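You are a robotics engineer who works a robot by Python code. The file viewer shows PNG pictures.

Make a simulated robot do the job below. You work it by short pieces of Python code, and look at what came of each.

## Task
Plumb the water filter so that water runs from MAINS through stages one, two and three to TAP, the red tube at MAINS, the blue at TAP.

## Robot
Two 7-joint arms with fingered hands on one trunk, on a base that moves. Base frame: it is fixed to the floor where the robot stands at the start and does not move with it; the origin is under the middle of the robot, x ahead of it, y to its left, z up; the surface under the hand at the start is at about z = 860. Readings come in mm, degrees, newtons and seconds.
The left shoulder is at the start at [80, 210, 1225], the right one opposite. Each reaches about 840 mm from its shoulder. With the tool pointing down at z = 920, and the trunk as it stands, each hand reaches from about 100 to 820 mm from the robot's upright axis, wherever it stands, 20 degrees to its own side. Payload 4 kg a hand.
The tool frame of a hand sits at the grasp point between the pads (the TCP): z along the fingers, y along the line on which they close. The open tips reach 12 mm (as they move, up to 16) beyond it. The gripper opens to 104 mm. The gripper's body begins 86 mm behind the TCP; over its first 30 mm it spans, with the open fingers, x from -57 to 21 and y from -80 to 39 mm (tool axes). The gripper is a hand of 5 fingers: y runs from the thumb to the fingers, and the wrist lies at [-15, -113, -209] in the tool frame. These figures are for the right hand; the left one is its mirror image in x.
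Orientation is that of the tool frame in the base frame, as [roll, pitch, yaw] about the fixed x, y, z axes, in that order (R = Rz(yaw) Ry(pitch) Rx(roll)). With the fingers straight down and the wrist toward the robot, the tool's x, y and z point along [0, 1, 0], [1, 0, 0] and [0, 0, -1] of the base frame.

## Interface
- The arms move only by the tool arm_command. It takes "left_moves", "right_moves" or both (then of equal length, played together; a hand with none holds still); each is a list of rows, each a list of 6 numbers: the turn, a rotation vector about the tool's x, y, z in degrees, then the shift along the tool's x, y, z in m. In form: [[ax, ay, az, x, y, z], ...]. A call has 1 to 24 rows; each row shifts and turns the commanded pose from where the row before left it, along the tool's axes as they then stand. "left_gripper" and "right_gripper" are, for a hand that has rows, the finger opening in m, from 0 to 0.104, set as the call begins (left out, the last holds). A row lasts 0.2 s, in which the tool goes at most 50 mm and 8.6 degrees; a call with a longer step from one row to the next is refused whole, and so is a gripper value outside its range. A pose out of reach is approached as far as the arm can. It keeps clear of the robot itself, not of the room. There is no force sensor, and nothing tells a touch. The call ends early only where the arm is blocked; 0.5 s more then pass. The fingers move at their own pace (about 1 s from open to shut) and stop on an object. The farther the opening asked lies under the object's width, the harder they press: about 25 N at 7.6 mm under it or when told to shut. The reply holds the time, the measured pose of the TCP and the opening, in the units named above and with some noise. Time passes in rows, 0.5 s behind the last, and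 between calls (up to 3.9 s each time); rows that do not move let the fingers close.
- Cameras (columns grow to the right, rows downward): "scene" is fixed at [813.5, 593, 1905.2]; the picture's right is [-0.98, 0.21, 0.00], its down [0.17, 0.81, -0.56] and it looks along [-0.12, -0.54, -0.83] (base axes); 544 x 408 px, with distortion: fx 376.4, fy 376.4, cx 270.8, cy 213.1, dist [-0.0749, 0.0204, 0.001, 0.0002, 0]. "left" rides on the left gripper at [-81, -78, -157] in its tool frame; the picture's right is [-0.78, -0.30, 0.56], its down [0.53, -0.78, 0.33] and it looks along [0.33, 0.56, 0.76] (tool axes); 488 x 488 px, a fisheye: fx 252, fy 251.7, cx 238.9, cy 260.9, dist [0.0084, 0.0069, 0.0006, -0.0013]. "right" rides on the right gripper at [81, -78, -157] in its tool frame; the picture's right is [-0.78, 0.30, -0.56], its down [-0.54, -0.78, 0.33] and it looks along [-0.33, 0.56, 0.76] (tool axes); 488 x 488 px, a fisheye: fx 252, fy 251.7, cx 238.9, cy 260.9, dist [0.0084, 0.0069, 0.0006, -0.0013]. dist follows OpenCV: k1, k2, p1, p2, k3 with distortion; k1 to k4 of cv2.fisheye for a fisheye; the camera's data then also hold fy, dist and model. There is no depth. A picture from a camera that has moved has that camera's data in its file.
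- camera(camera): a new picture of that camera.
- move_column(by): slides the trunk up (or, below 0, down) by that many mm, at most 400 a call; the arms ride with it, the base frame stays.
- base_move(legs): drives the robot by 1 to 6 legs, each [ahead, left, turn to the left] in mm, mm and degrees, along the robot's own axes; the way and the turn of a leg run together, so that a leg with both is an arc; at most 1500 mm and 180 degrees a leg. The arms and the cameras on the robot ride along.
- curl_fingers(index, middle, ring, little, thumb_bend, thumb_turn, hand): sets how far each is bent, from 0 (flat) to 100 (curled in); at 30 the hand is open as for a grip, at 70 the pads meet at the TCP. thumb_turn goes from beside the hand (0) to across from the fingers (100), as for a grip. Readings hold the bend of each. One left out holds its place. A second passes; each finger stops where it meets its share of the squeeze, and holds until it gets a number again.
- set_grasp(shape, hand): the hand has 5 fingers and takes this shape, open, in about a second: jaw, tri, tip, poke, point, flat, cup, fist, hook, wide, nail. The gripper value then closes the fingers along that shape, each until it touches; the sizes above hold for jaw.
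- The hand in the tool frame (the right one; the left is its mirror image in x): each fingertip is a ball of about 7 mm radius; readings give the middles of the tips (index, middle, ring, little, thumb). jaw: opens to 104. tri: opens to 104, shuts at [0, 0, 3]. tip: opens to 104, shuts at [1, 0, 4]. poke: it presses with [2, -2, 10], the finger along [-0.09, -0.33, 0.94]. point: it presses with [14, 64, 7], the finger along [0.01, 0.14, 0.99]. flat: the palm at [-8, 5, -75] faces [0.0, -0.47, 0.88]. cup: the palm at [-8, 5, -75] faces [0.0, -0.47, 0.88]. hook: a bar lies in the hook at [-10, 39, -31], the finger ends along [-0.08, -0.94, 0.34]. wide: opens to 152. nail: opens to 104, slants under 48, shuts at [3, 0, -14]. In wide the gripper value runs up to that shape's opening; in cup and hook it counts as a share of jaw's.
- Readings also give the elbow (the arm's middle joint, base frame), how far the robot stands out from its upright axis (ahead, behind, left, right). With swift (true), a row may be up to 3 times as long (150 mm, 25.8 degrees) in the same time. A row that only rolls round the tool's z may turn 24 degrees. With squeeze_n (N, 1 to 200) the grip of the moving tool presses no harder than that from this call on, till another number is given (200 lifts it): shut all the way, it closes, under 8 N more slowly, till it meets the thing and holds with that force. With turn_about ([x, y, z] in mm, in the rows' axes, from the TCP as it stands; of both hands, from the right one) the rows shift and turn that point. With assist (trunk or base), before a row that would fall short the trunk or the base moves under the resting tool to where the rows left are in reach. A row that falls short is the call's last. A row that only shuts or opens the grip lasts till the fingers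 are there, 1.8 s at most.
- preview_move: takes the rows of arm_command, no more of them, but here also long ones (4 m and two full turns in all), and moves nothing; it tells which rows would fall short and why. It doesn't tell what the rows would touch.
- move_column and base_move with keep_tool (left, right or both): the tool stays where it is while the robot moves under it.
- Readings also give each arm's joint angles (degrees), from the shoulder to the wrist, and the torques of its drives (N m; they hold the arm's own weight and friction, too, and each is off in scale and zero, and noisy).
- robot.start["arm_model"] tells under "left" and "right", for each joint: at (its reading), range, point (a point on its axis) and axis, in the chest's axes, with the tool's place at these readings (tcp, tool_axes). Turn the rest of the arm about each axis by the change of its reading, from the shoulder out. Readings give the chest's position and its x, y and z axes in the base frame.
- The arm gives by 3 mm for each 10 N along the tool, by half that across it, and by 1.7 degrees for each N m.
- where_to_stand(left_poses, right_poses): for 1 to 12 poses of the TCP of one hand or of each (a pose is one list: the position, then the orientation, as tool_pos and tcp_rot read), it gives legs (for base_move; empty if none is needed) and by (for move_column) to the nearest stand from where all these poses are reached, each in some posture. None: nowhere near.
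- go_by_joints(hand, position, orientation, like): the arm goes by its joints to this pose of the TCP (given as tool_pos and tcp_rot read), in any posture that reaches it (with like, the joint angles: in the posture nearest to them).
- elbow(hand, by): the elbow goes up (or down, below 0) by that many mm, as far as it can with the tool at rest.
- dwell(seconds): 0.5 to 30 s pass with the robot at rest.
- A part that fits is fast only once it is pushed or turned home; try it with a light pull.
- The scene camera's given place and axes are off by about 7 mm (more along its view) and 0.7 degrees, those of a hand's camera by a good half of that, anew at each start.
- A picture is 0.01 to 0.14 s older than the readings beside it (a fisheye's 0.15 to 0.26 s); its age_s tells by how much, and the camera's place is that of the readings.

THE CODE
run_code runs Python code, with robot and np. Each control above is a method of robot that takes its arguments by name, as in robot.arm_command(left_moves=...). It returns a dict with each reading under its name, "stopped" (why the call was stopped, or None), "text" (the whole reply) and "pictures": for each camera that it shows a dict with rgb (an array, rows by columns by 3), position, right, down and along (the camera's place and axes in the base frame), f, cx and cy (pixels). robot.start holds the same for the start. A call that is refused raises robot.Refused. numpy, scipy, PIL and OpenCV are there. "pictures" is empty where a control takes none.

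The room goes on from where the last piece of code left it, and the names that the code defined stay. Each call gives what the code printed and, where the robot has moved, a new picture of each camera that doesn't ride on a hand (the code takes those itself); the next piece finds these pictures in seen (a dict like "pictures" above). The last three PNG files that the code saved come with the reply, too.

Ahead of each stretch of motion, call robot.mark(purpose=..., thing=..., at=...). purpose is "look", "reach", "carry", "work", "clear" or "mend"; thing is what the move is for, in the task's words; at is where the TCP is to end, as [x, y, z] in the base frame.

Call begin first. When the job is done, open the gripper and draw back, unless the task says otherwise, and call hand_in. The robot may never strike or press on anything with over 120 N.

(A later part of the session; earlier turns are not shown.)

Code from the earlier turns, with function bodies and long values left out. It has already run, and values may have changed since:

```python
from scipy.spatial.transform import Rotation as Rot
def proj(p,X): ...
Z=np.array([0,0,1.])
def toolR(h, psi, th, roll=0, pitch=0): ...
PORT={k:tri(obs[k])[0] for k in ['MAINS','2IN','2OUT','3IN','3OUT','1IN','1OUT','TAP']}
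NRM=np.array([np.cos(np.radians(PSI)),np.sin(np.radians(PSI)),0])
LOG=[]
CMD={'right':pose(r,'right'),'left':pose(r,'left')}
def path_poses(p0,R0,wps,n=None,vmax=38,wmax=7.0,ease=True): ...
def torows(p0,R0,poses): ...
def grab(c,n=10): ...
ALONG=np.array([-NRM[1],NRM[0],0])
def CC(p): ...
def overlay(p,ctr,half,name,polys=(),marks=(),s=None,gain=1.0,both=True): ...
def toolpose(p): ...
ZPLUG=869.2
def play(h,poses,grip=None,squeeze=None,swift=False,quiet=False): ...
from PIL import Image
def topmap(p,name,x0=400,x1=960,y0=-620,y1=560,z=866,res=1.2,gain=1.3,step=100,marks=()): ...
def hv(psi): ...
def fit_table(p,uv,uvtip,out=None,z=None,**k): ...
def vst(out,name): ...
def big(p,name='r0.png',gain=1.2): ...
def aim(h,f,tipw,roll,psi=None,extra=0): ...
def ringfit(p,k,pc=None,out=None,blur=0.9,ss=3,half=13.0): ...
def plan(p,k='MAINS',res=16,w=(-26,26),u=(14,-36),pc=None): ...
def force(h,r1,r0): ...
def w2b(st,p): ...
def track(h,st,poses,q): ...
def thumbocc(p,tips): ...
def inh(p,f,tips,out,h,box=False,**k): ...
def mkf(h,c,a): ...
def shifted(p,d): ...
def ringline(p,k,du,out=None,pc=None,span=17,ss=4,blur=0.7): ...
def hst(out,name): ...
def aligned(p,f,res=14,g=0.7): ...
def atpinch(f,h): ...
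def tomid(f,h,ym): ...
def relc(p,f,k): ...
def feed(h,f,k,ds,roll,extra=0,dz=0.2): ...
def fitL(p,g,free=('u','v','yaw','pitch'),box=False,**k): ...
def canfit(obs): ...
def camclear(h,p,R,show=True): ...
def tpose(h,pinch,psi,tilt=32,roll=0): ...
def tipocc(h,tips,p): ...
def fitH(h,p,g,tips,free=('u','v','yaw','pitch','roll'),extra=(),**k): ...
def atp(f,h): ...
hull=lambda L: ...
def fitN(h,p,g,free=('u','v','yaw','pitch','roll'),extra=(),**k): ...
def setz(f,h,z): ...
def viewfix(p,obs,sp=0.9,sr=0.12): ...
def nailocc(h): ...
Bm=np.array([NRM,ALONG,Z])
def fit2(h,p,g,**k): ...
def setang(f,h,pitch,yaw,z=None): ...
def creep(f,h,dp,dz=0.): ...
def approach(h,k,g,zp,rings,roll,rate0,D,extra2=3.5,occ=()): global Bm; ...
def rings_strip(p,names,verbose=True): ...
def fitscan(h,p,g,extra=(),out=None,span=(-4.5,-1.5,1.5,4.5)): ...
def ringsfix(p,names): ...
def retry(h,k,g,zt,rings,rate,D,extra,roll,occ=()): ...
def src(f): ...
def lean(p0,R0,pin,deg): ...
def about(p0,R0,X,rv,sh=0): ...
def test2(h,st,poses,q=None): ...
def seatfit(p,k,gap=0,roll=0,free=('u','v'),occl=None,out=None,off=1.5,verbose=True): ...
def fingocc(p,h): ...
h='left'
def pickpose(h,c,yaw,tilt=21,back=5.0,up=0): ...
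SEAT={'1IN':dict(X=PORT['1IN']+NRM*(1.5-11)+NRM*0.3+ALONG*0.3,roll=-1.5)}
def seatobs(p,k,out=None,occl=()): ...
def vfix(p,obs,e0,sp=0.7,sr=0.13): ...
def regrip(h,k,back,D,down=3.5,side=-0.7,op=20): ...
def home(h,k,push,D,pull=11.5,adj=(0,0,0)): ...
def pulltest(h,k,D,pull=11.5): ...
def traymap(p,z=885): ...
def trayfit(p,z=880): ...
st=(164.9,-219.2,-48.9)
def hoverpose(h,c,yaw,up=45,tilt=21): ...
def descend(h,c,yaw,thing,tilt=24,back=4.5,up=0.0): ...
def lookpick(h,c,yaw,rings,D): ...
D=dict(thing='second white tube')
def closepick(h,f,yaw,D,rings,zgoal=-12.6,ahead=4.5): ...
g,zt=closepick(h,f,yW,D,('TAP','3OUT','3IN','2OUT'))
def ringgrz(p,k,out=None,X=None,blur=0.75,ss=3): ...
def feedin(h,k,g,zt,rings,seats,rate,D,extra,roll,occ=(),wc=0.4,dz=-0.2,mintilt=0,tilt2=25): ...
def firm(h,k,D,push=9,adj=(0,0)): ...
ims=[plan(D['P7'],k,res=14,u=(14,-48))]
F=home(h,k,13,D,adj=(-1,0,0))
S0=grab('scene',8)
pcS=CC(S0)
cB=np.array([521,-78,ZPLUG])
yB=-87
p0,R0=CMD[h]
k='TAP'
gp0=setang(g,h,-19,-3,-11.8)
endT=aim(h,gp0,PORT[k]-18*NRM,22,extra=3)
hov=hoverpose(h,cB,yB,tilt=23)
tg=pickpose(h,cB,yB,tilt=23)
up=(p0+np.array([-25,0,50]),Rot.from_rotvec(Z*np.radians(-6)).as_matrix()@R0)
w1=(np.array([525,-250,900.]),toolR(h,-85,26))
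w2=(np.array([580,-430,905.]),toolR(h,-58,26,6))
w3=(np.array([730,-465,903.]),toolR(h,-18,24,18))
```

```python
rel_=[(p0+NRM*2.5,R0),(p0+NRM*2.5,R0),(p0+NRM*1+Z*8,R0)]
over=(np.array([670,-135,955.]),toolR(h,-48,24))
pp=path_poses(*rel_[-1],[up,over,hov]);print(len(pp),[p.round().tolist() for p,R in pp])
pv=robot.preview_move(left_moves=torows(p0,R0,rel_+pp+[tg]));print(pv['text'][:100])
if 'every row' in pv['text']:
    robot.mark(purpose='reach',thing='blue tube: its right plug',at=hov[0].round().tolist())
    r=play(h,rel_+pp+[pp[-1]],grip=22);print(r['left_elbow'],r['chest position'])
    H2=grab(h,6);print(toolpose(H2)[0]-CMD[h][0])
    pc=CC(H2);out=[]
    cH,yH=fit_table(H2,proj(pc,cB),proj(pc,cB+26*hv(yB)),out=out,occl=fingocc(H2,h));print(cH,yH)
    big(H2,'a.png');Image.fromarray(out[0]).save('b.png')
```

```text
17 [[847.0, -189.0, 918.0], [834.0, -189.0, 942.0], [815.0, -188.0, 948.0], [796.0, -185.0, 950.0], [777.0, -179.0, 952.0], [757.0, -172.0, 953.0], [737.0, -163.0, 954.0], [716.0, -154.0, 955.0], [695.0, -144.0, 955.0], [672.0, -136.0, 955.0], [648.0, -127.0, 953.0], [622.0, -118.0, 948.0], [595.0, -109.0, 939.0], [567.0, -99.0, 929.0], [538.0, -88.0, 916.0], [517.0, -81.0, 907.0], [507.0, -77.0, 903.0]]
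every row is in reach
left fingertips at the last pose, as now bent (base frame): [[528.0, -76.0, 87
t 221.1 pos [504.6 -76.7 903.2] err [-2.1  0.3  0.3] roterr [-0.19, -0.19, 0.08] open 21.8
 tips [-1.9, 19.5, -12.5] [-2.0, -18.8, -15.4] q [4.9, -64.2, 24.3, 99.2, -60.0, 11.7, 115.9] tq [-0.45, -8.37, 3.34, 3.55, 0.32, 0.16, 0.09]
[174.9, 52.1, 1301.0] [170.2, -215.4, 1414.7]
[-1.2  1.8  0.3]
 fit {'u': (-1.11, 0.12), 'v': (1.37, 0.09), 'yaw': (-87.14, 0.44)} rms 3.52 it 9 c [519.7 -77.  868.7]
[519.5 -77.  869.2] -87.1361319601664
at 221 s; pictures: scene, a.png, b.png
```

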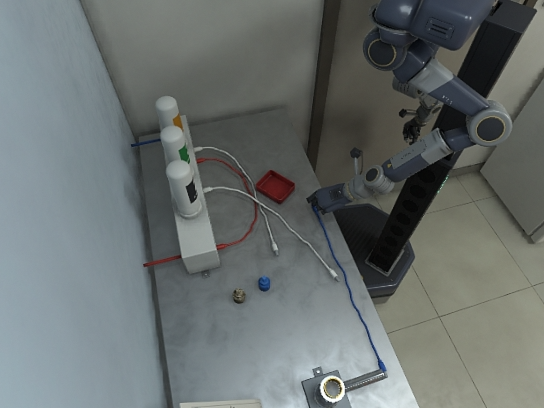

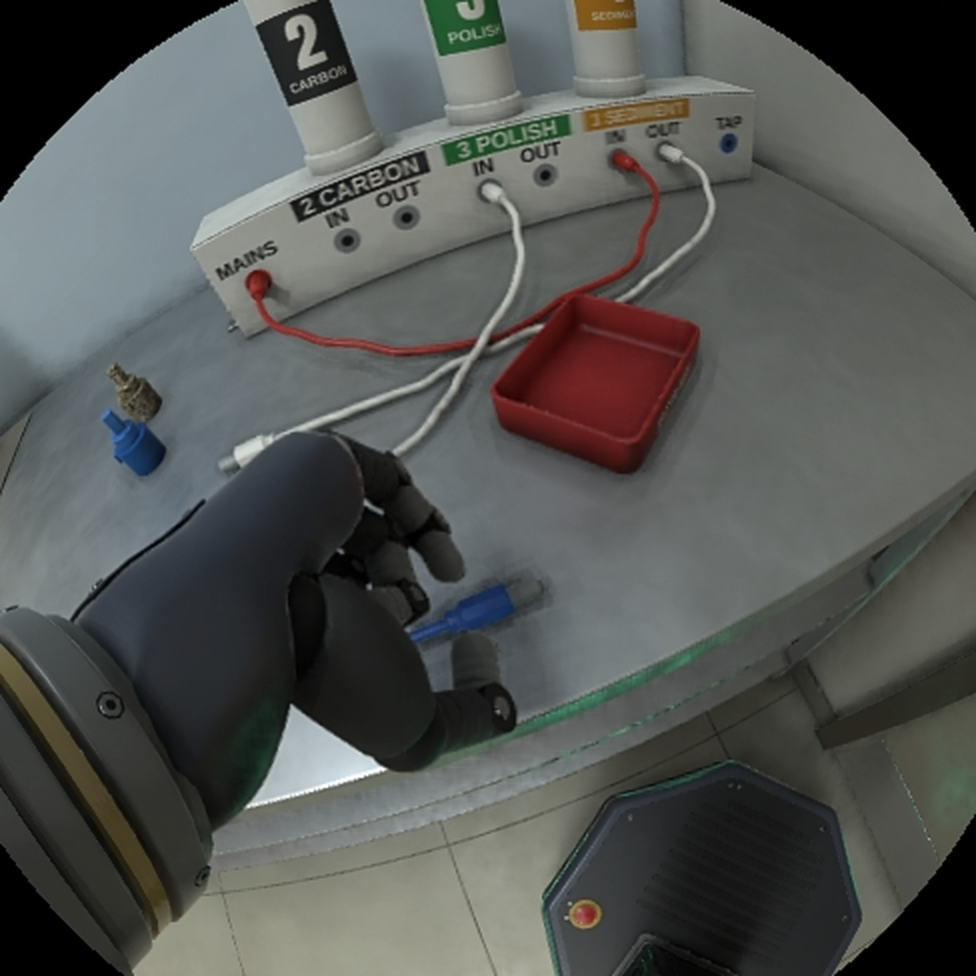

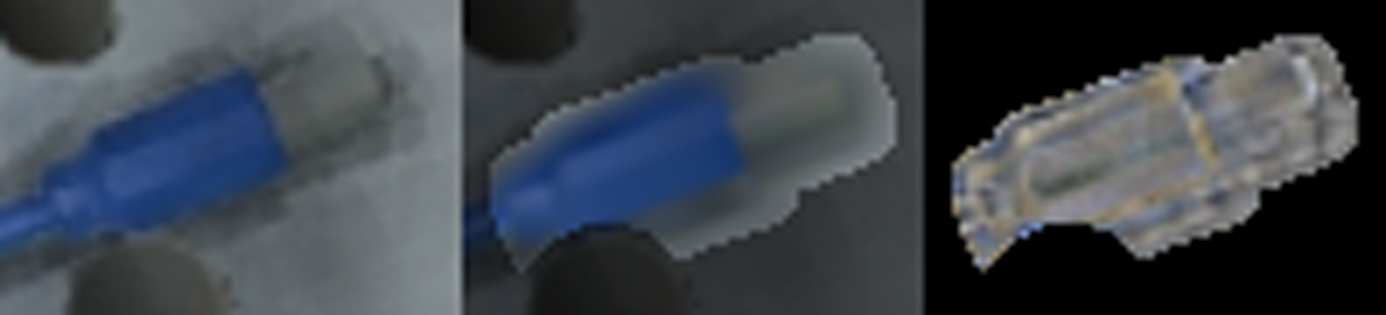

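```python
RG=('TAP','3OUT','2OUT','2IN')
ob=[(q,ringfit(H2,q),0.3) for q in RG];viewfix(H2,ob,sp=1.0,sr=0.15)
t,R=toolpose(H2);print(t-CMD[h][0]);pc=CC(H2)
cB,yB=fit_table(H2,proj(pc,cH),proj(pc,cH+26*hv(yH)),occl=fingocc(H2,h));print(cB,yB)
CMD[h]=(0.7*t+0.3*CMD[h][0],CMD[h][1]);D=dict(thing='blue tube')
descend(h,cB,yB,'blue tube: its right plug',tilt=22)
f=lookpick(h,cB,yB,RG,D)
Image.fromarray(D['o1'][0]).save('b.png')
```

```text
ring TAP px [-0.74, 0.61] mm (in,left,up) [0.73, 1.46, -1.57] view [0.71, -0.65, -0.27]
 ring 3OUT px [-0.95, 0.23] mm (in,left,up) [0.61, 1.69, -0.21] view [0.87, -0.36, -0.33]
 ring 2OUT px [-1.16, 0.08] mm (in,left,up) [0.39, 1.94, 0.5] view [0.93, -0.1, -0.35]
 ring 2IN px [-1.17, 0.1] mm (in,left,up) [0.2, 1.96, 0.65] view [0.93, 0.02, -0.35]
 view e [0.08, -0.74, -0.23, -0.24, 0.03, -0.05] res 0.6
[-1.2  0.2 -0.1]
 fit {'u': (1.95, 0.12), 'v': (0.94, 0.08), 'yaw': (-87.11, 0.33)} rms 3.23 it 9 c [518.7 -79.  868.7]
[518.5 -79.  869.2] -87.11434257227779
t 222.6 pos [517.8 -78.6 858.7] err [-1.3 -1.1  0.9] roterr [-0.29, -0.11, 0.15] open 21.8
 tips [-1.9, 19.5, -12.5] [-2.0, -18.8, -15.4] q [4.8, -55.6, 25.1, 89.7, -61.0, 12.7, 112.8] tq [-0.25, -7.18, 3.81, 3.1, 0.32, 0.3, 0.04]
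 ring TAP px [0.26, 0.97] mm (in,left,up) [-0.69, -0.11, -2.04] view [0.72, -0.67, -0.21]
 ring 3OUT px [0.21, 0.74] mm (in,left,up) [-0.38, 0.03, -1.36] view [0.89, -0.37, -0.26]
 ring 2OUT px [0.01, 0.38] mm (in,left,up) [-0.16, 0.22, -0.61] view [0.96, -0.09, -0.28]
 ring 2IN px [-0.05, 0.23] mm (in,left,up) [-0.1, 0.22, -0.31] view [0.96, 0.03, -0.28]
 view e [0.3, -0.11, 0.14, -0.19, -0.06, 0.05] res 0.4
tool-cmd [-0.3 -1.   0.7]
 fit {'u': (0.24, 0.09), 'v': (0.87, 0.05), 'yaw': (-85.85, 0.23)} rms 3.52 it 9 c [517.8 -79.3 868.8]
plug [517.6 -79.4 869.2] -85.84675063661436 in tool [-4.8 -1.2 -9.6] pinch [ -2.8  -1.2 -10.4] yaw 1.1 pitch -22.5
at 223 s; pictures: scene, b.png
```

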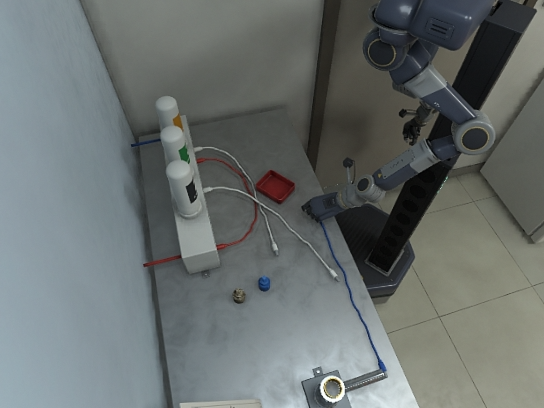

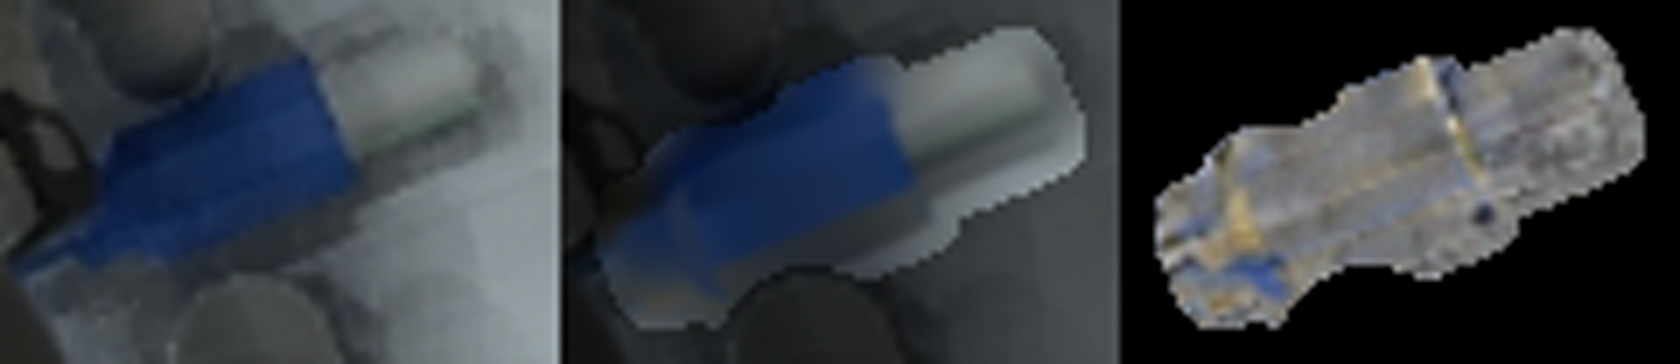

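```python
G1=D['G1'];pc=CC(G1);t,R=toolpose(G1);out=[]
for dx in (2,3.5):
    c0=np.array([517.6+dx,-79.4,ZPLUG])
    c2,y2=fit_table(G1,proj(pc,c0),proj(pc,c0+26*hv(-86)),out=out,occl=fingocc(G1,h))
    f=mkf(h,R.T@(c2-t),R.T@hv(y2));print('plug',c2,y2,'in tool',f[0],'pinch',atpinch(f,h),'yaw %.1f pitch %.1f'%(f[2]['yaw'],f[2]['pitch']))
vst(out,'b.png')
```

```text
fit {'u': (0.12, 0.09), 'v': (0.01, 0.07), 'yaw': (-85.12, 0.29)} rms 3.64 it 9 c [519.6 -79.5 869.2]
plug [519.6 -79.5 869.2] -85.12100689240886 in tool [-5.   0.8 -9.5] pinch [ -2.8   0.8 -10.4] yaw 1.9 pitch -22.5
 fit {'u': (0.07, 0.07), 'v': (-0.87, 0.06), 'yaw': (-88.06, 0.27)} rms 3.08 it 9 c [521.9 -79.4 869.6]
plug [522.1 -79.4 869.2] -88.06149437093256 in tool [-5.   3.3 -9.5] pinch [ -2.8   3.4 -10.4] yaw -1.3 pitch -22.5
at 223 s; pictures: b.png
```

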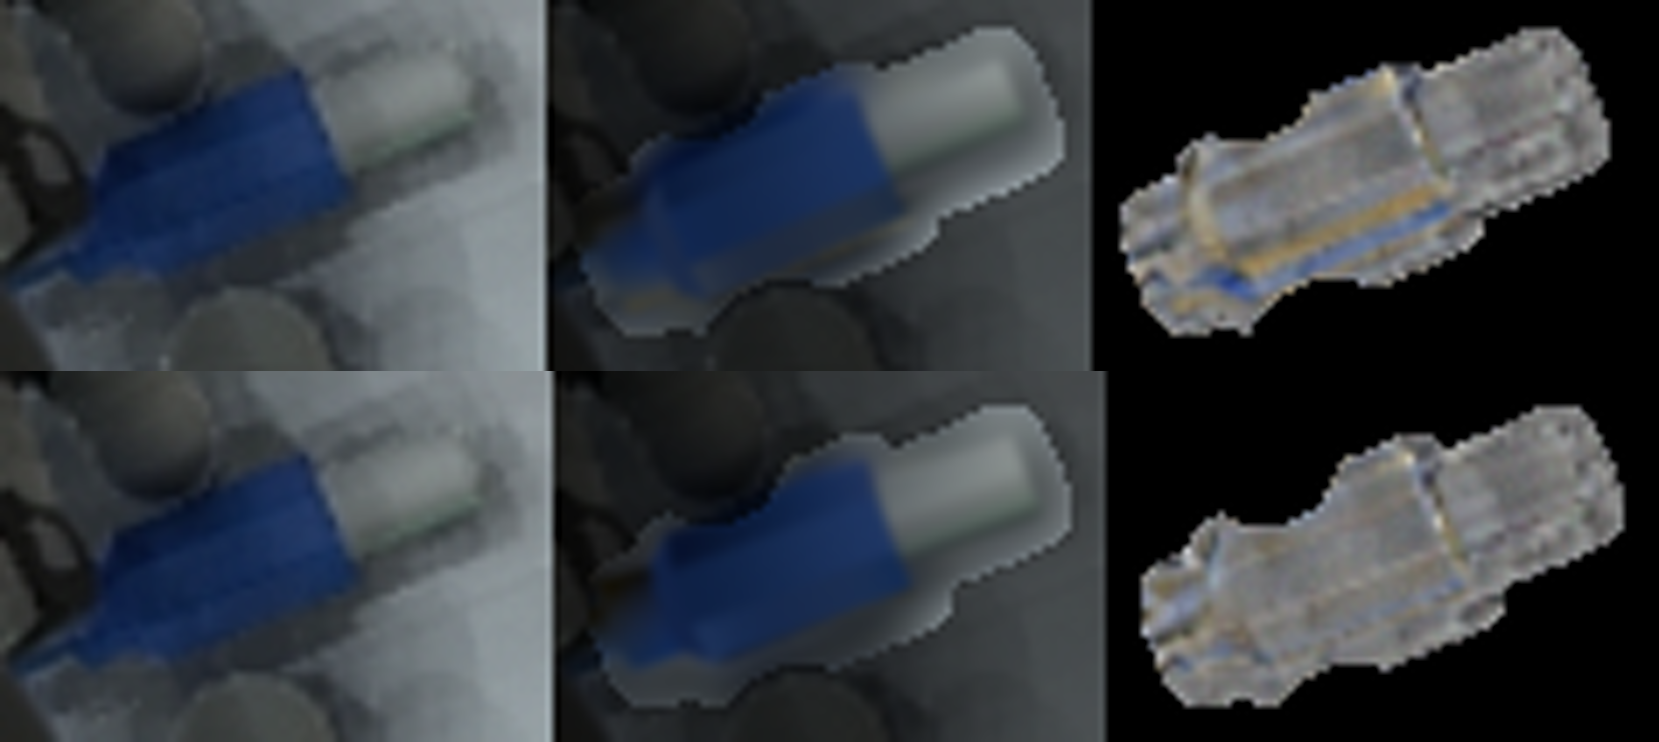

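```python
def closepick(h,f,yaw,D,rings,zgoal=-12.6,ahead=4.5):
    p0,R0=CMD[h];sg=1 if h=='right' else -1;r0=LOG[-1]
    pin=atpinch(f,h);dz=np.clip((zgoal-pin[2])*0.95,-3.5,0.5);db=np.clip(ahead-(f[0]-pin)@f[1][:,0]+dz*np.tan(np.radians(-f[2]['pitch'])),-4,4)
    dy=np.clip(pin[1]+0.7,-4.2,4.2)
    p1=p0-db*hv(yaw)+dz*Z+R0[:,1]*dy;R1=Rot.from_rotvec(Z*np.radians(0.6*f[2]['yaw'])).as_matrix()@R0;print('down %.1f back %.1f side %.1f'%(-dz,db,dy))
    r=play(h,[(p1,R1)]*6,grip=0,squeeze=5);print('force',force(h,r,r0))
    G2=grab(h,6);out=[];D['G2']=G2;D['o2']=out
    ob=[(q,ringfit(G2,q),0.3) for q in rings]
    if ob: viewfix(G2,ob,sp=0.9,sr=0.15)
    t,R=toolpose(G2);D['bias']=t-CMD[h][0];print('tool-cmd',D['bias'].round(1))
    g0=mkf(h,R1.T@(p0+R0@f[0]-p1),R1.T@R0@f[1][:,0]);best=None
    for ro,dv in ((-15,0),(15,0),(0,-1.5),(20,-1.5),(20,1.5)):
        o_=[];g=fit2(h,G2,(g0[0]+[0,dv-0.7,0],g0[1],dict(g0[2],roll=ro)),out=o_,free=('u','v','yaw','roll'))
        if best is None or g[2]['cost']<best[0][2]['cost']: best=(g,o_)
    g=best[0];out+=best[1]
    zt=min(np.arange(-16,-6,.1),key=lambda z:abs((t+R@setz(g,h,z)[0])[2]-ZPLUG));g=setz(g,h,zt);print('zt %.1f'%zt,'c',g[0],'pinch',atpinch(g,h),'yaw %.1f'%g[2]['yaw'])
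    return g,zt
g,zt=closepick(h,f,y2,D,RG)
Image.fromarray(D['o2'][0]).save('b.png')
```

```text
down 2.1 back 1.3 side 4.1
t 224.3 pos [521.5 -77.6 857.1] err [-1.6 -1.5  1.4] roterr [-0.5, -0.11, 0.11] open 10.3
 tips [-3.9, 12.0, -12.9] [-2.8, -14.0, -16.6] q [3.4, -55.2, 25.9, 89.0, -60.9, 13.2, 113.0] tq [0.2, -6.87, 3.32, 3.17, 0.24, 0.38, 0.02]
force [-0.1 -0.5 -0.6]
 ring TAP px [-0.28, 1.7] mm (in,left,up) [-0.19, 0.95, -3.72] view [0.71, -0.67, -0.21]
 ring 3OUT px [-0.4, 1.6] mm (in,left,up) [-0.21, 1.38, -2.72] view [0.89, -0.37, -0.26]
 ring 2OUT px [-0.56, 1.43] mm (in,left,up) [-0.38, 1.7, -1.93] view [0.96, -0.1, -0.27]
 ring 2IN px [-0.69, 1.29] mm (in,left,up) [-0.47, 1.87, -1.47] view [0.96, 0.03, -0.28]
 view e [0.57, -0.76, 0.42, -0.25, -0.18, -0.04] res 0.5
tool-cmd [-0.9 -0.9  0.2]
 fit {'u': (-0.12, 0.05), 'v': (-0.05, 0.07), 'yaw': (-1.43, 0.28), 'roll': (-24.09, 0.92)} rms 2.64 it 5 c [ -6.6  -1.8 -10.9]
 fit {'u': (-0.07, 0.05), 'v': (0.01, 0.07), 'yaw': (-1.19, 0.25), 'roll': (21.42, 0.92)} rms 2.64 it 5 c [ -6.6  -1.8 -10.9]
 fit {'u': (-0.04, 0.06), 'v': (-0.0, 0.07), 'yaw': (-0.97, 0.27), 'roll': (21.27, 0.93)} rms 2.63 it 5 c [ -6.8  -2.1 -11.4]
 fit {'u': (-0.07, 0.05), 'v': (-0.08, 0.08), 'yaw': (-1.43, 0.23), 'roll': (20.99, 0.9)} rms 2.64 it 5 c [ -6.9  -2.1 -11.5]
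 fit {'u': (0.21, 0.05), 'v': (0.57, 0.07), 'yaw': (-0.83, 0.29), 'roll': (21.01, 0.91)} rms 2.57 it 5 c [ -6.4  -1.4 -10.4]
zt -13.3 c [ -7.   -2.  -11.6] pinch [ -2.8  -2.  -13.3] yaw -0.8
at 224 s; pictures: scene, b.png
```

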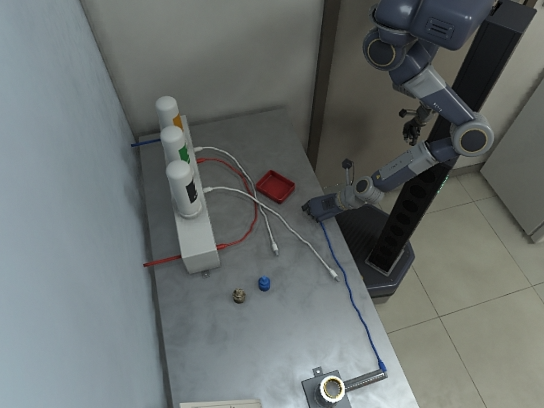

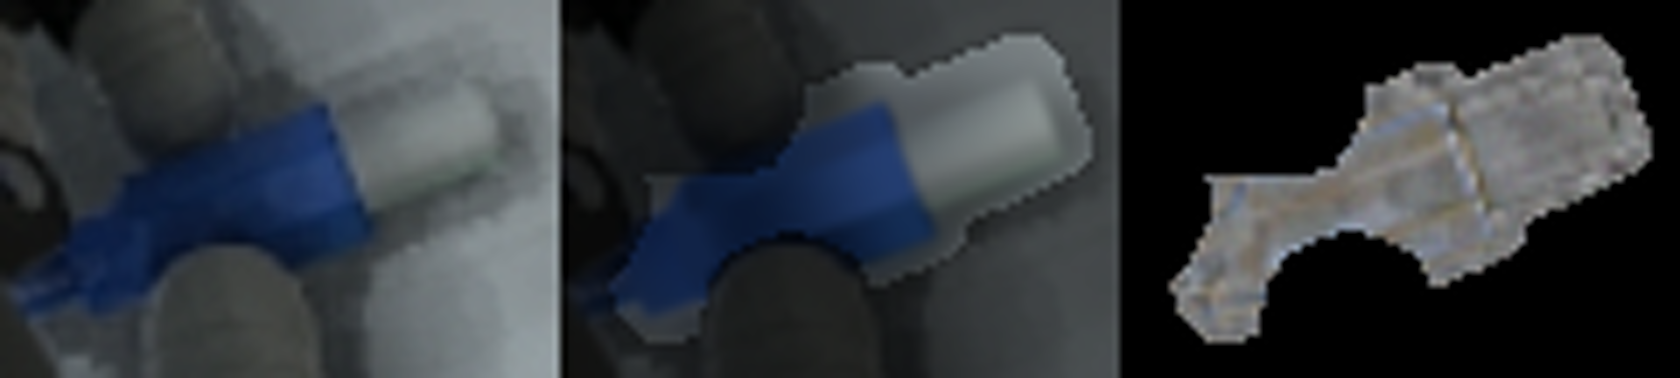

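```python
def lean(p0,R0,pin,deg):
    ax=R0[:,1]*np.sign(R0[:,1]@ALONG);ax=ax-NRM*(ax@NRM);ax/=np.linalg.norm(ax)
    R=Rot.from_rotvec(-ax*np.radians(deg)).as_matrix()@R0
    return p0+R0@pin-R@pin,R
def regrip(h,k,back,D,down=3.0,side=-1.0,op=20):
    p0,R0=CMD[h];u_=lambda v:(v-NRM*(v@NRM))/np.linalg.norm(v-NRM*(v@NRM));off=u_(R0[:,2])*down+u_(R0[:,1])*side
    robot.mark(purpose='work',thing=D['thing']+': grip behind the plug body to push it home in '+k,at=(p0-back*NRM+off).round().tolist())
    W_=[-3*NRM,-5*NRM]+[(-5-(back-5)*u)*NRM+off*u for u in (.3,.65,.92,1,1)]
    r=play(h,[(p0+w,R0) for w in W_],grip=op);D['rfree2']=r
    D['Q1']=grab(h,4);return r
k='TAP';CMD[h]=(CMD[h][0]+0.7*D['bias'],CMD[h][1]);p0,R0=CMD[h];g=setz(g,h,-12.6)
gp=creep(g,h,3,0.6);endT=aim(h,gp,PORT[k]-18*NRM,22,extra=3);print(endT[0],'tilt',np.degrees(np.arcsin(endT[1][:,2]@NRM)))
DZ=185
lift=[(p0+Z*7,R0),(p0+Z*16,R0)]
w0=(np.array([516,-135,903.]),toolR(h,-88,25));w1=(np.array([520,-300,915.]),toolR(h,-84,27));w2=(np.array([590,-435,985.]),toolR(h,-56,33,6));w3=(np.array([765,-468,905.+DZ]),toolR(h,-14,32,19))
pp=path_poses(*lift[-1],[w0,w1,w2,w3]);print(len(pp),[p.round().tolist() for p,R in pp])
w3l=(w3[0]-Z*DZ,w3[1]);pe=path_poses(*w3l,[endT]);print(len(pe))
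pv=robot.preview_move(left_moves=torows(p0,R0,lift+pp[1::2]+[w3,(endT[0]+Z*DZ,endT[1]),(endT[0]+Z*DZ+36*NRM,endT[1])]));print(pv['text'][:400])
q=track(h,st+(1414,),pp,np.array(LOG[-1]['left_joint angles']));q=track(h,st+(1414-DZ,),pe+[(endT[0]+36*NRM,endT[1])],q)
```

```text
[ 854.7 -471.7  897.4] tilt 22.475564856383368
19 [[521.0, -88.0, 880.0], [518.0, -110.0, 894.0], [516.0, -144.0, 904.0], [516.0, -181.0, 908.0], [517.0, -220.0, 909.0], [518.0, -258.0, 911.0], [520.0, -294.0, 914.0], [525.0, -329.0, 922.0], [538.0, -366.0, 936.0], [556.0, -400.0, 954.0], [576.0, -425.0, 973.0], [596.0, -438.0, 990.0], [618.0, -446.0, 1006.0], [643.0, -454.0, 1022.0], [669.0, -460.0, 1039.0], [699.0, -464.0, 1055.0], [730.0, -467.0, 1072.0], [753.0, -468.0, 1084.0], [765.0, -468.0, 1090.0]]
5
every row is in reach
left fingertips at the last pose, as now bent (base frame): [[888.0, -454.0, 1091.0], [860.0, -458.0, 1129.0], [843.0, -463.0, 1131.0], [831.0, -463.0, 1132.0], [888.0, -477.0, 1103.0]]
0 [521. -88. 880.] e 0 [ -2. -60.  24.  95. -60.   7. 118.] elb [ 199.   66. 1278.] wr [ 404.    2. 1067.]
3 [ 516. -181.  908.] e 0 [ -8. -58.  11. 106. -50. -13. 113.] elb [ 227.   83. 1273.] wr [ 397.  -84. 1090.]
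6 [ 520. -294.  914.] e 0 [ -5. -43.  -4. 107. -48. -33. 105.] elb [ 248.   39. 1206.] wr [ 396. -198. 1094.]
9 [ 556. -400.  954.] e 0 [  5. -19. -25. 103. -48. -63. 114.] elb [ 297.  -53. 1136.] wr [ 413. -330. 1132.]
12 [ 618. -446. 1006.] e 0 [  5.   3. -29.  97. -38. -87. 126.] elb [ 382. -132. 1114.] wr [ 467. -411. 1188.]
15 [ 699. -464. 1055.] e 0 [   1.   23.  -17.   87.  -30. -100.  134.] elb [ 445. -208. 1130.] wr [ 554. -464. 1246.]
18 [ 765. -468. 1090.] e 0 [  -3.   36.   -3.   74.  -32. -102.  136.] elb [ 476. -265. 1161.] wr [ 632. -489. 1287.]
0 [ 775. -468.  904.] e 0 [  -4.   39.    1.   71.  -33. -101.  136.] elb [ 477. -276.  983.] wr [ 647. -492. 1104.]
3 [ 845. -471.  898.] e 0 [ -1.  56.  14.  43. -37. -96. 142.] elb [ 524. -325. 1048.] wr [ 750. -512. 1113.]
5 [ 891. -469.  897.] e 0 [  4.  67.  18.  24. -40. -88. 145.] elb [ 561. -332. 1096.] wr [ 801. -512. 1114.]
at 224 s; pictures: scene
```

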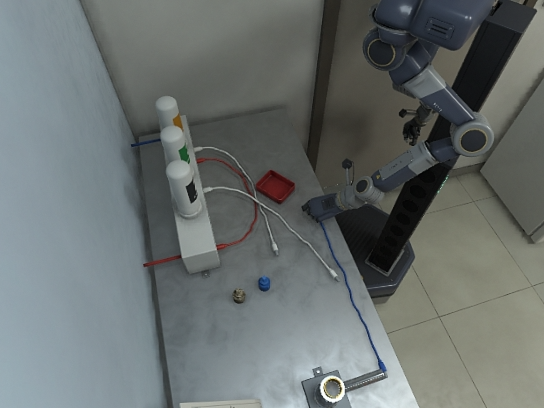

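```python
ROLL=29
endT=aim(h,gp,PORT[k]-18*NRM,ROLL,extra=3)
w2=(np.array([590,-432,985.]),toolR(h,-56,33,9));w3=(np.array([765,-470,905.+DZ]),toolR(h,-14,31,25))
pp=path_poses(*lift[-1],[w0,w1,w2,w3]);w3l=(w3[0]-Z*DZ,w3[1]);pe=path_poses(*w3l,[endT]);print(len(pp),len(pe))
WR=np.array([15,-113,-209.])
print([(p+R@WR).round().tolist() for p,R in pp[10::2]+pe+[(endT[0]+36*NRM,endT[1])]])
pv=robot.preview_move(left_moves=torows(p0,R0,lift+pp[1::2]+[w3,(endT[0]+Z*DZ,endT[1]),(endT[0]+Z*DZ+36*NRM,endT[1])]));print(pv['text'][:100])
if 'every row' in pv['text'] and len(pp)<=22:
    robot.mark(purpose='carry',thing='blue tube: its right plug round the tray to TAP',at=endT[0].round().tolist())
    r=play(h,lift+pp)
    if not r['stopped'] and r['left_opening']>7:
        z0=r['chest position'][2]
        r=robot.move_column(by=-DZ);LOG.append(r);print(r['t'],r['stopped'],r['chest position'][2]-z0,r['left_tool_pos'],r['left_opening'],r['left_elbow'])
        CMD[h]=(CMD[h][0]-Z*DZ,CMD[h][1])
        if not r['stopped'] and r['left_opening']>7:
            r=play(h,pe+[pe[-1]])
            ok=feedin(h,k,gp,-12.3,['TAP'],['1OUT','1IN'],-0.3,D,1.5,ROLL,wc=0.25);print(ok)
            vst(D['out'],'a.png');hst([plan(D[q],k,res=10,u=(14,-56)) for q in ('P2','P3','P4') if q in D],'b.png')
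```

```text
19 5
[[438.0, -360.0, 1156.0], [478.0, -402.0, 1194.0], [533.0, -436.0, 1232.0], [601.0, -461.0, 1272.0], [641.0, -470.0, 1293.0], [654.0, -473.0, 1109.0], [682.0, -478.0, 1112.0], [721.0, -484.0, 1115.0], [749.0, -488.0, 1116.0], [764.0, -489.0, 1117.0], [799.0, -487.0, 1117.0]]
every row is in reach
left fingertips at the last pose, as now bent (base frame): [[888.0, -455.0, 1
t 228.9 pos [ 763.8 -472.1 1091.3] err [-1.2 -2.1  1.3] roterr [-0.05, 0.33, 0.03] open 9.8
 tips [-3.9, 12.0, -12.9] [-2.5, -14.1, -14.7] q [4.2, 35.3, -10.5, 78.7, -21.8, -103.3, 139.6] tq [0.67, 15.04, 1.15, 3.68, -0.76, 0.61, 0.03]
231.7 None -184.70000000000005 [763.9, -471.5, 907.1] 9.8 [488.3, -248.1, 974.9]
t 233.3 pos [ 855.8 -474.   900.3] err [ 1.  -0.7  2.4] roterr [-0.05, 0.25, -0.18] open 9.8
 tips [-3.7, 10.5, -13.9] [-2.5, -14.1, -14.7] q [7.3, 54.1, -1.2, 48.2, -18.4, -97.2, 146.8] tq [-0.2, 18.51, -0.18, 4.55, -0.54, 0.29, -0.02]
 scan [[-19.5, 8.2], [-16.5, 7.4], [-13.5, 7.6], [-10.5, 9.2]] pitch -15.8 yaw -0.8 at pinch [ -2.8  -1.4 -10.2]
 z: table -12.3 fingers -11.9 scan -10.2 -> -11.9 pinch [ -2.8  -2.1 -11.9]
 second look: dyaw 0.06 dpitch 0.1 pinch [ -2.8  -2.1 -11.8]
  ring TAP (in,left) [0.35, 3.6] misfit 0.14 [-34.  -0.  86.] cam out 26
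  seat 1OUT (in,left) [0.36, 2.58] cost 53
  seat 1IN (in,left) [0.7, 2.0] cost 87
 cmd-picture [-0.9 -0.9 -1.2]
 view e [-0.29, -3.17, 1.53, -0.04, 0.0, 0.03] prior [-0.22, -0.23, -0.31]
  tip rel port (in,left,up) [-16.43, -1.92, 4.49] yaw 3.1 pitch 5.6
camera (in,left,up of 1IN) [   8. -131.  177.] clear 66.3
t 234.3 pos [ 872.1 -470.2  896.8] err [-1.2  0.8 -1.5] roterr [-0.03, -0.15, -0.02] open 9.8
 tips [-4.1, 11.1, -11.8] [-2.5, -14.1, -14.7] q [9.7, 58.2, 0.0, 41.2, -16.3, -95.3, 142.0] tq [0.69, 18.84, -0.07, 4.6, -0.76, 0.36, 0.12]
 fit {'u': (0.07, 0.06), 'v': (-0.02, 0.03), 'yaw': (-0.6, 0.14)} rms 2.60 it 5 c [ -8.   -2.1 -10.2]
 slip -0.1 [1.2 0.8 0.1]
t 235.4 pos [ 877.8 -470.   899.5] err [-2.   0.1 -0.4] roterr [0.24, -0.2, -0.07] open 9.9
 tips [-4.4, 10.7, -13.9] [-2.5, -14.1, -14.7] q [8.5, 55.7, -1.7, 44.1, -20.0, -93.3, 148.2] tq [0.71, 20.06, -0.2, 4.56, -1.16, 1.26, 0.16]
[ 5.4 -1.2 -0.8]
True
at 235 s; pictures: scene, a.png, b.png
```

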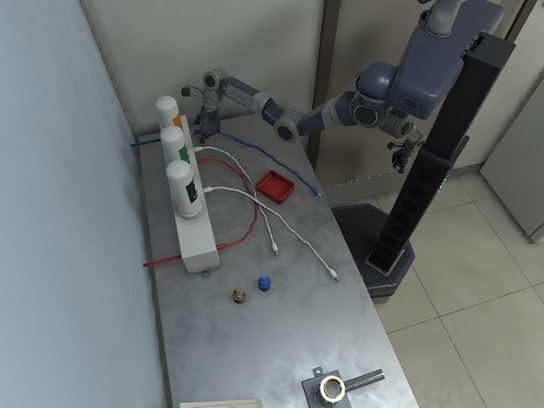

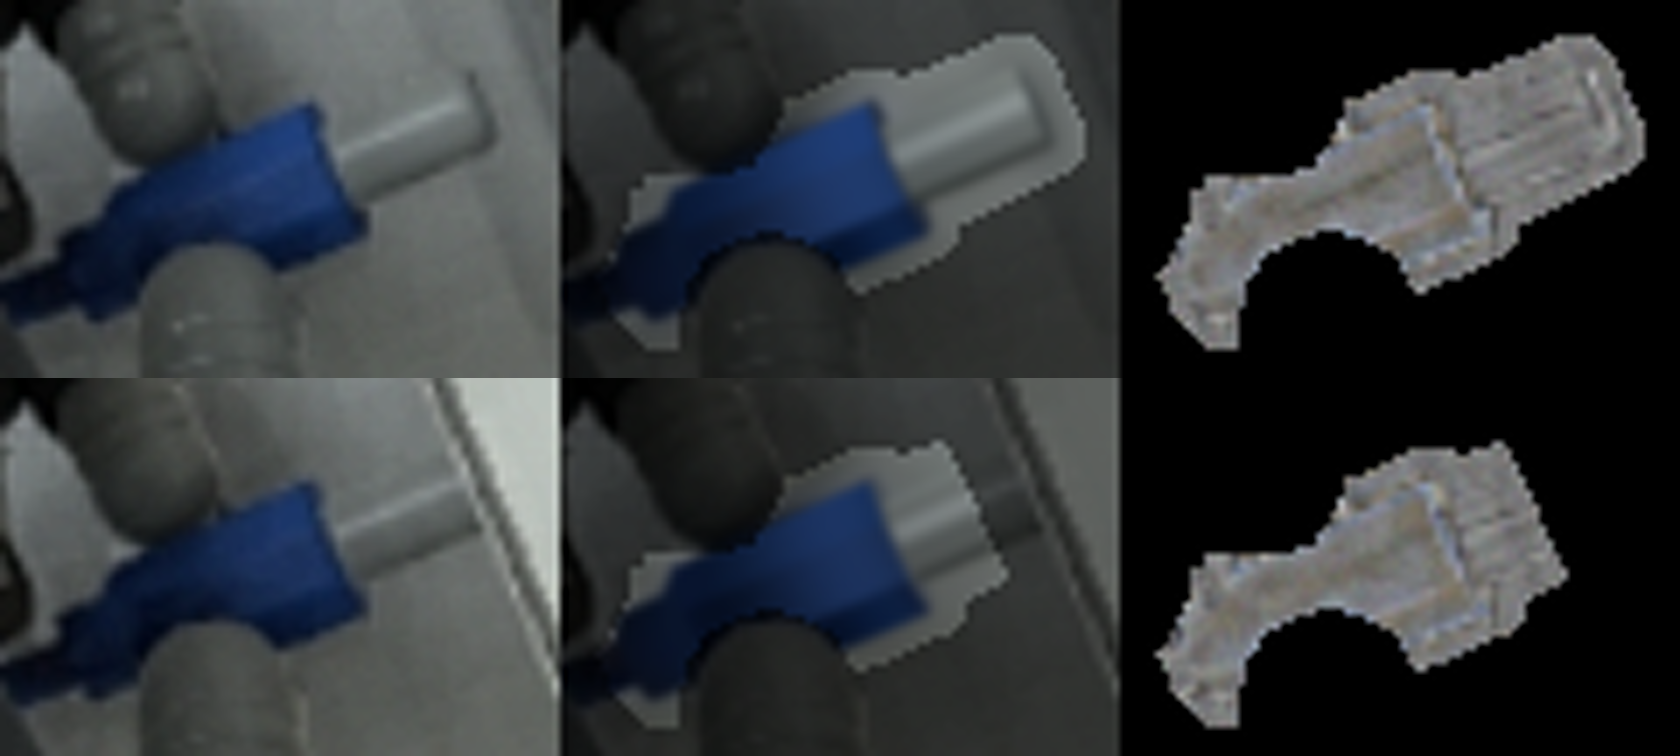

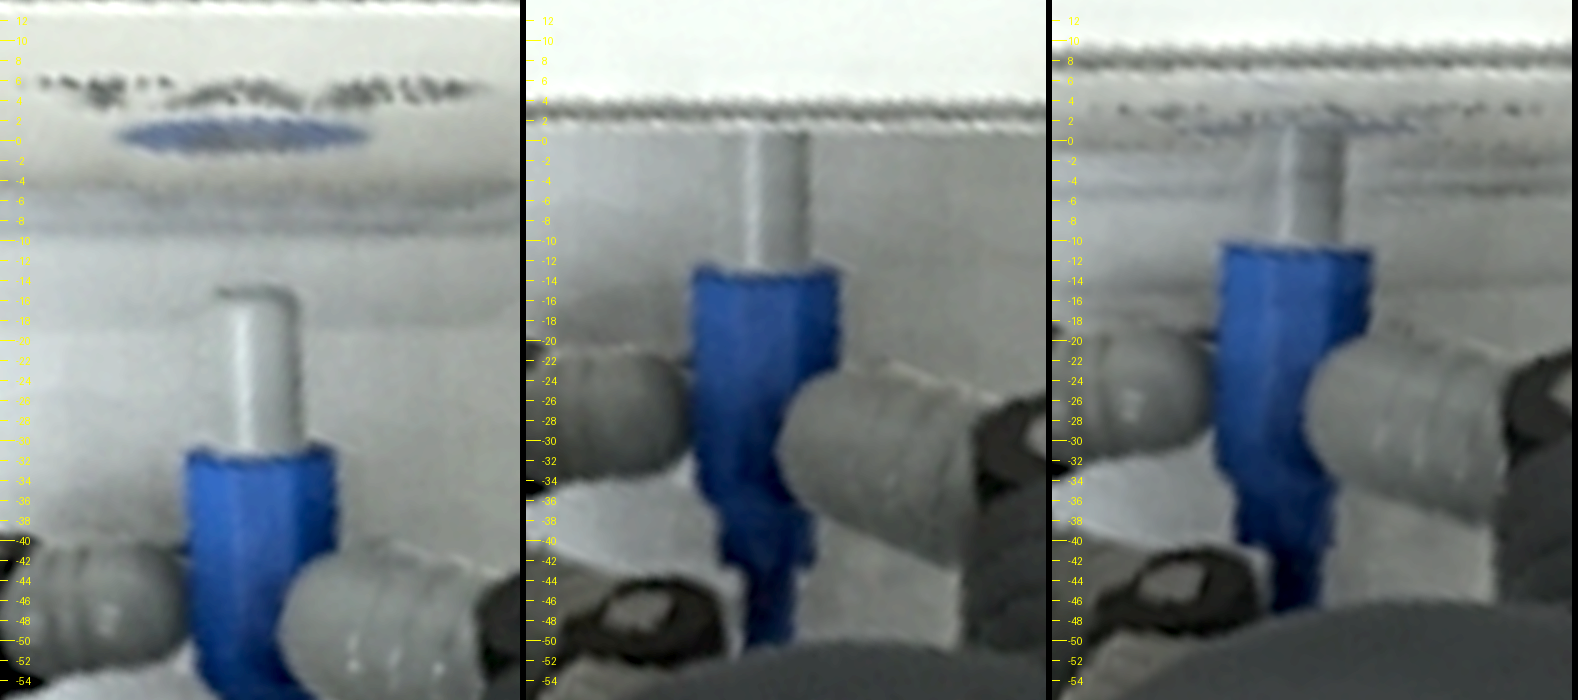

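```python
F=firm(h,k,D,8,(-0.2,0.3))
ims=[plan(D['P7'],k,res=14,u=(14,-48))]
if 4<F[0]<13:
    regrip(h,k,15.5,D,down=3.0,side=-1.0);ims.append(plan(D['Q1'],k,res=14,u=(14,-48)))
hst(ims,'b.png')
S0=grab('scene',8);print(trayfit(S0));topmap(S0,'a.png')
```

```text
t 236.9 pos [ 883.  -470.1  899.9] err [-4.8 -0.4 -0.3] roterr [0.24, -0.2, -0.17] open 9.1
 tips [-3.4, 10.7, -12.6] [-0.9, -13.0, -14.1] q [8.9, 56.9, -1.6, 42.0, -20.0, -92.2, 148.0] tq [1.59, 20.04, 0.39, 3.95, -1.5, 1.3, 0.22]
firm [ 7.2 -0.3 -2.2]
t 238.9 pos [ 872.6 -472.1  897.6] err [ 0.1  1.1 -0.4] roterr [0.09, -0.04, -0.2] open 21.0
 tips [-2.9, 16.9, -14.4] [-1.5, -18.1, -15.1] q [7.9, 54.9, -1.6, 45.3, -20.1, -93.9, 148.6] tq [0.39, 19.4, 0.16, 4.5, -0.57, 0.24, -0.01]
(array([ 633. , -181.1]), 105, 122, 49.1)
at 239 s; pictures: scene, b.png, a.png
```

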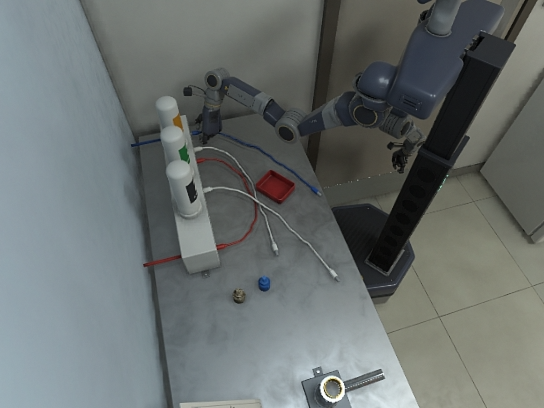

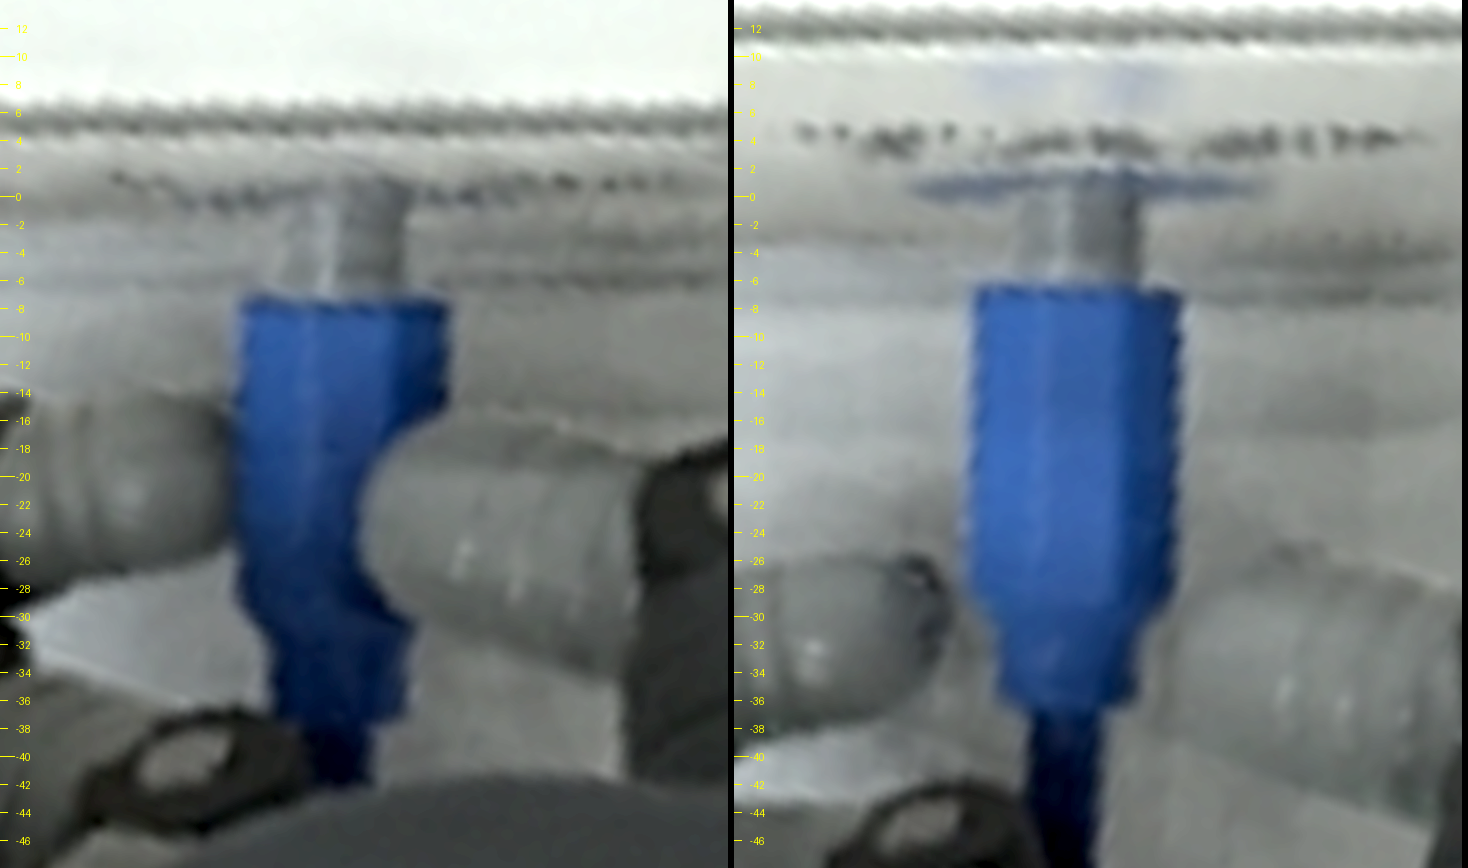

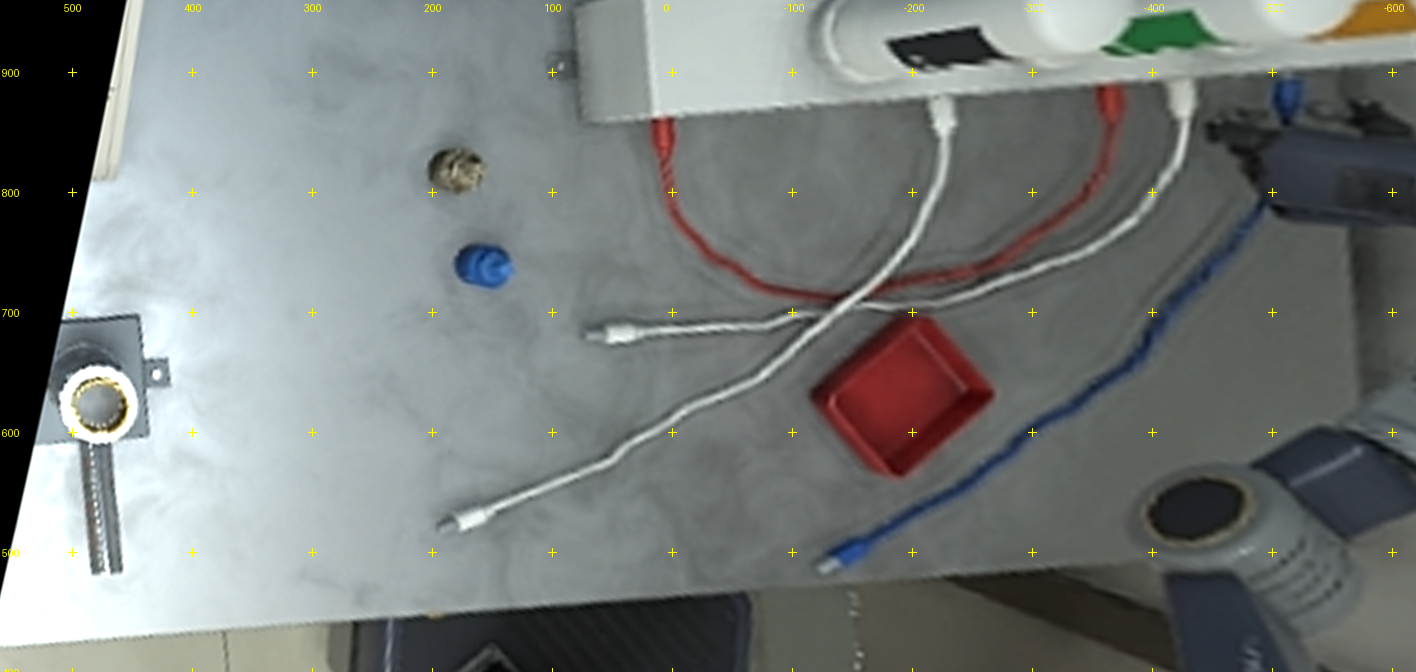

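```python
F=home(h,k,16,D,adj=(-2.5,-0.3,0))
pulltest(h,k,D,pull=float(np.clip(F[0]*0.46+4,8,15)))
hst([plan(D[q],k,res=14,u=(14,-48)) for q in ('Q2','Q3')],'b.png')
```

```text
t 241.0 pos [ 877.9 -473.   896.4] err [-8.1 -0.5 -1.6] roterr [0.3, 0.24, -0.2] open 6.9
 tips [-4.0, 8.4, -14.3] [-2.1, -11.7, -15.4] q [8.3, 56.6, -1.5, 41.7, -20.0, -92.3, 148.6] tq [2.94, 22.94, -0.23, 5.98, -2.8, 3.15, 0.22]
push [15.2 -3.5 -0.7]
t 242.5 pos [ 875.7 -472.3  897.1] err [ 0.7  1.  -0.9] roterr [0.09, -0.04, -0.2] open 6.1
 tips [-4.0, 9.1, -13.4] [-3.5, -12.8, -14.7] q [8.0, 55.5, -1.4, 44.2, -20.2, -93.3, 148.5] tq [-0.64, 17.94, 0.04, 4.42, -0.3, -0.03, 0.05]
pull [-1.7 -0.  -0.4]
at 242 s; pictures: scene, b.png
```

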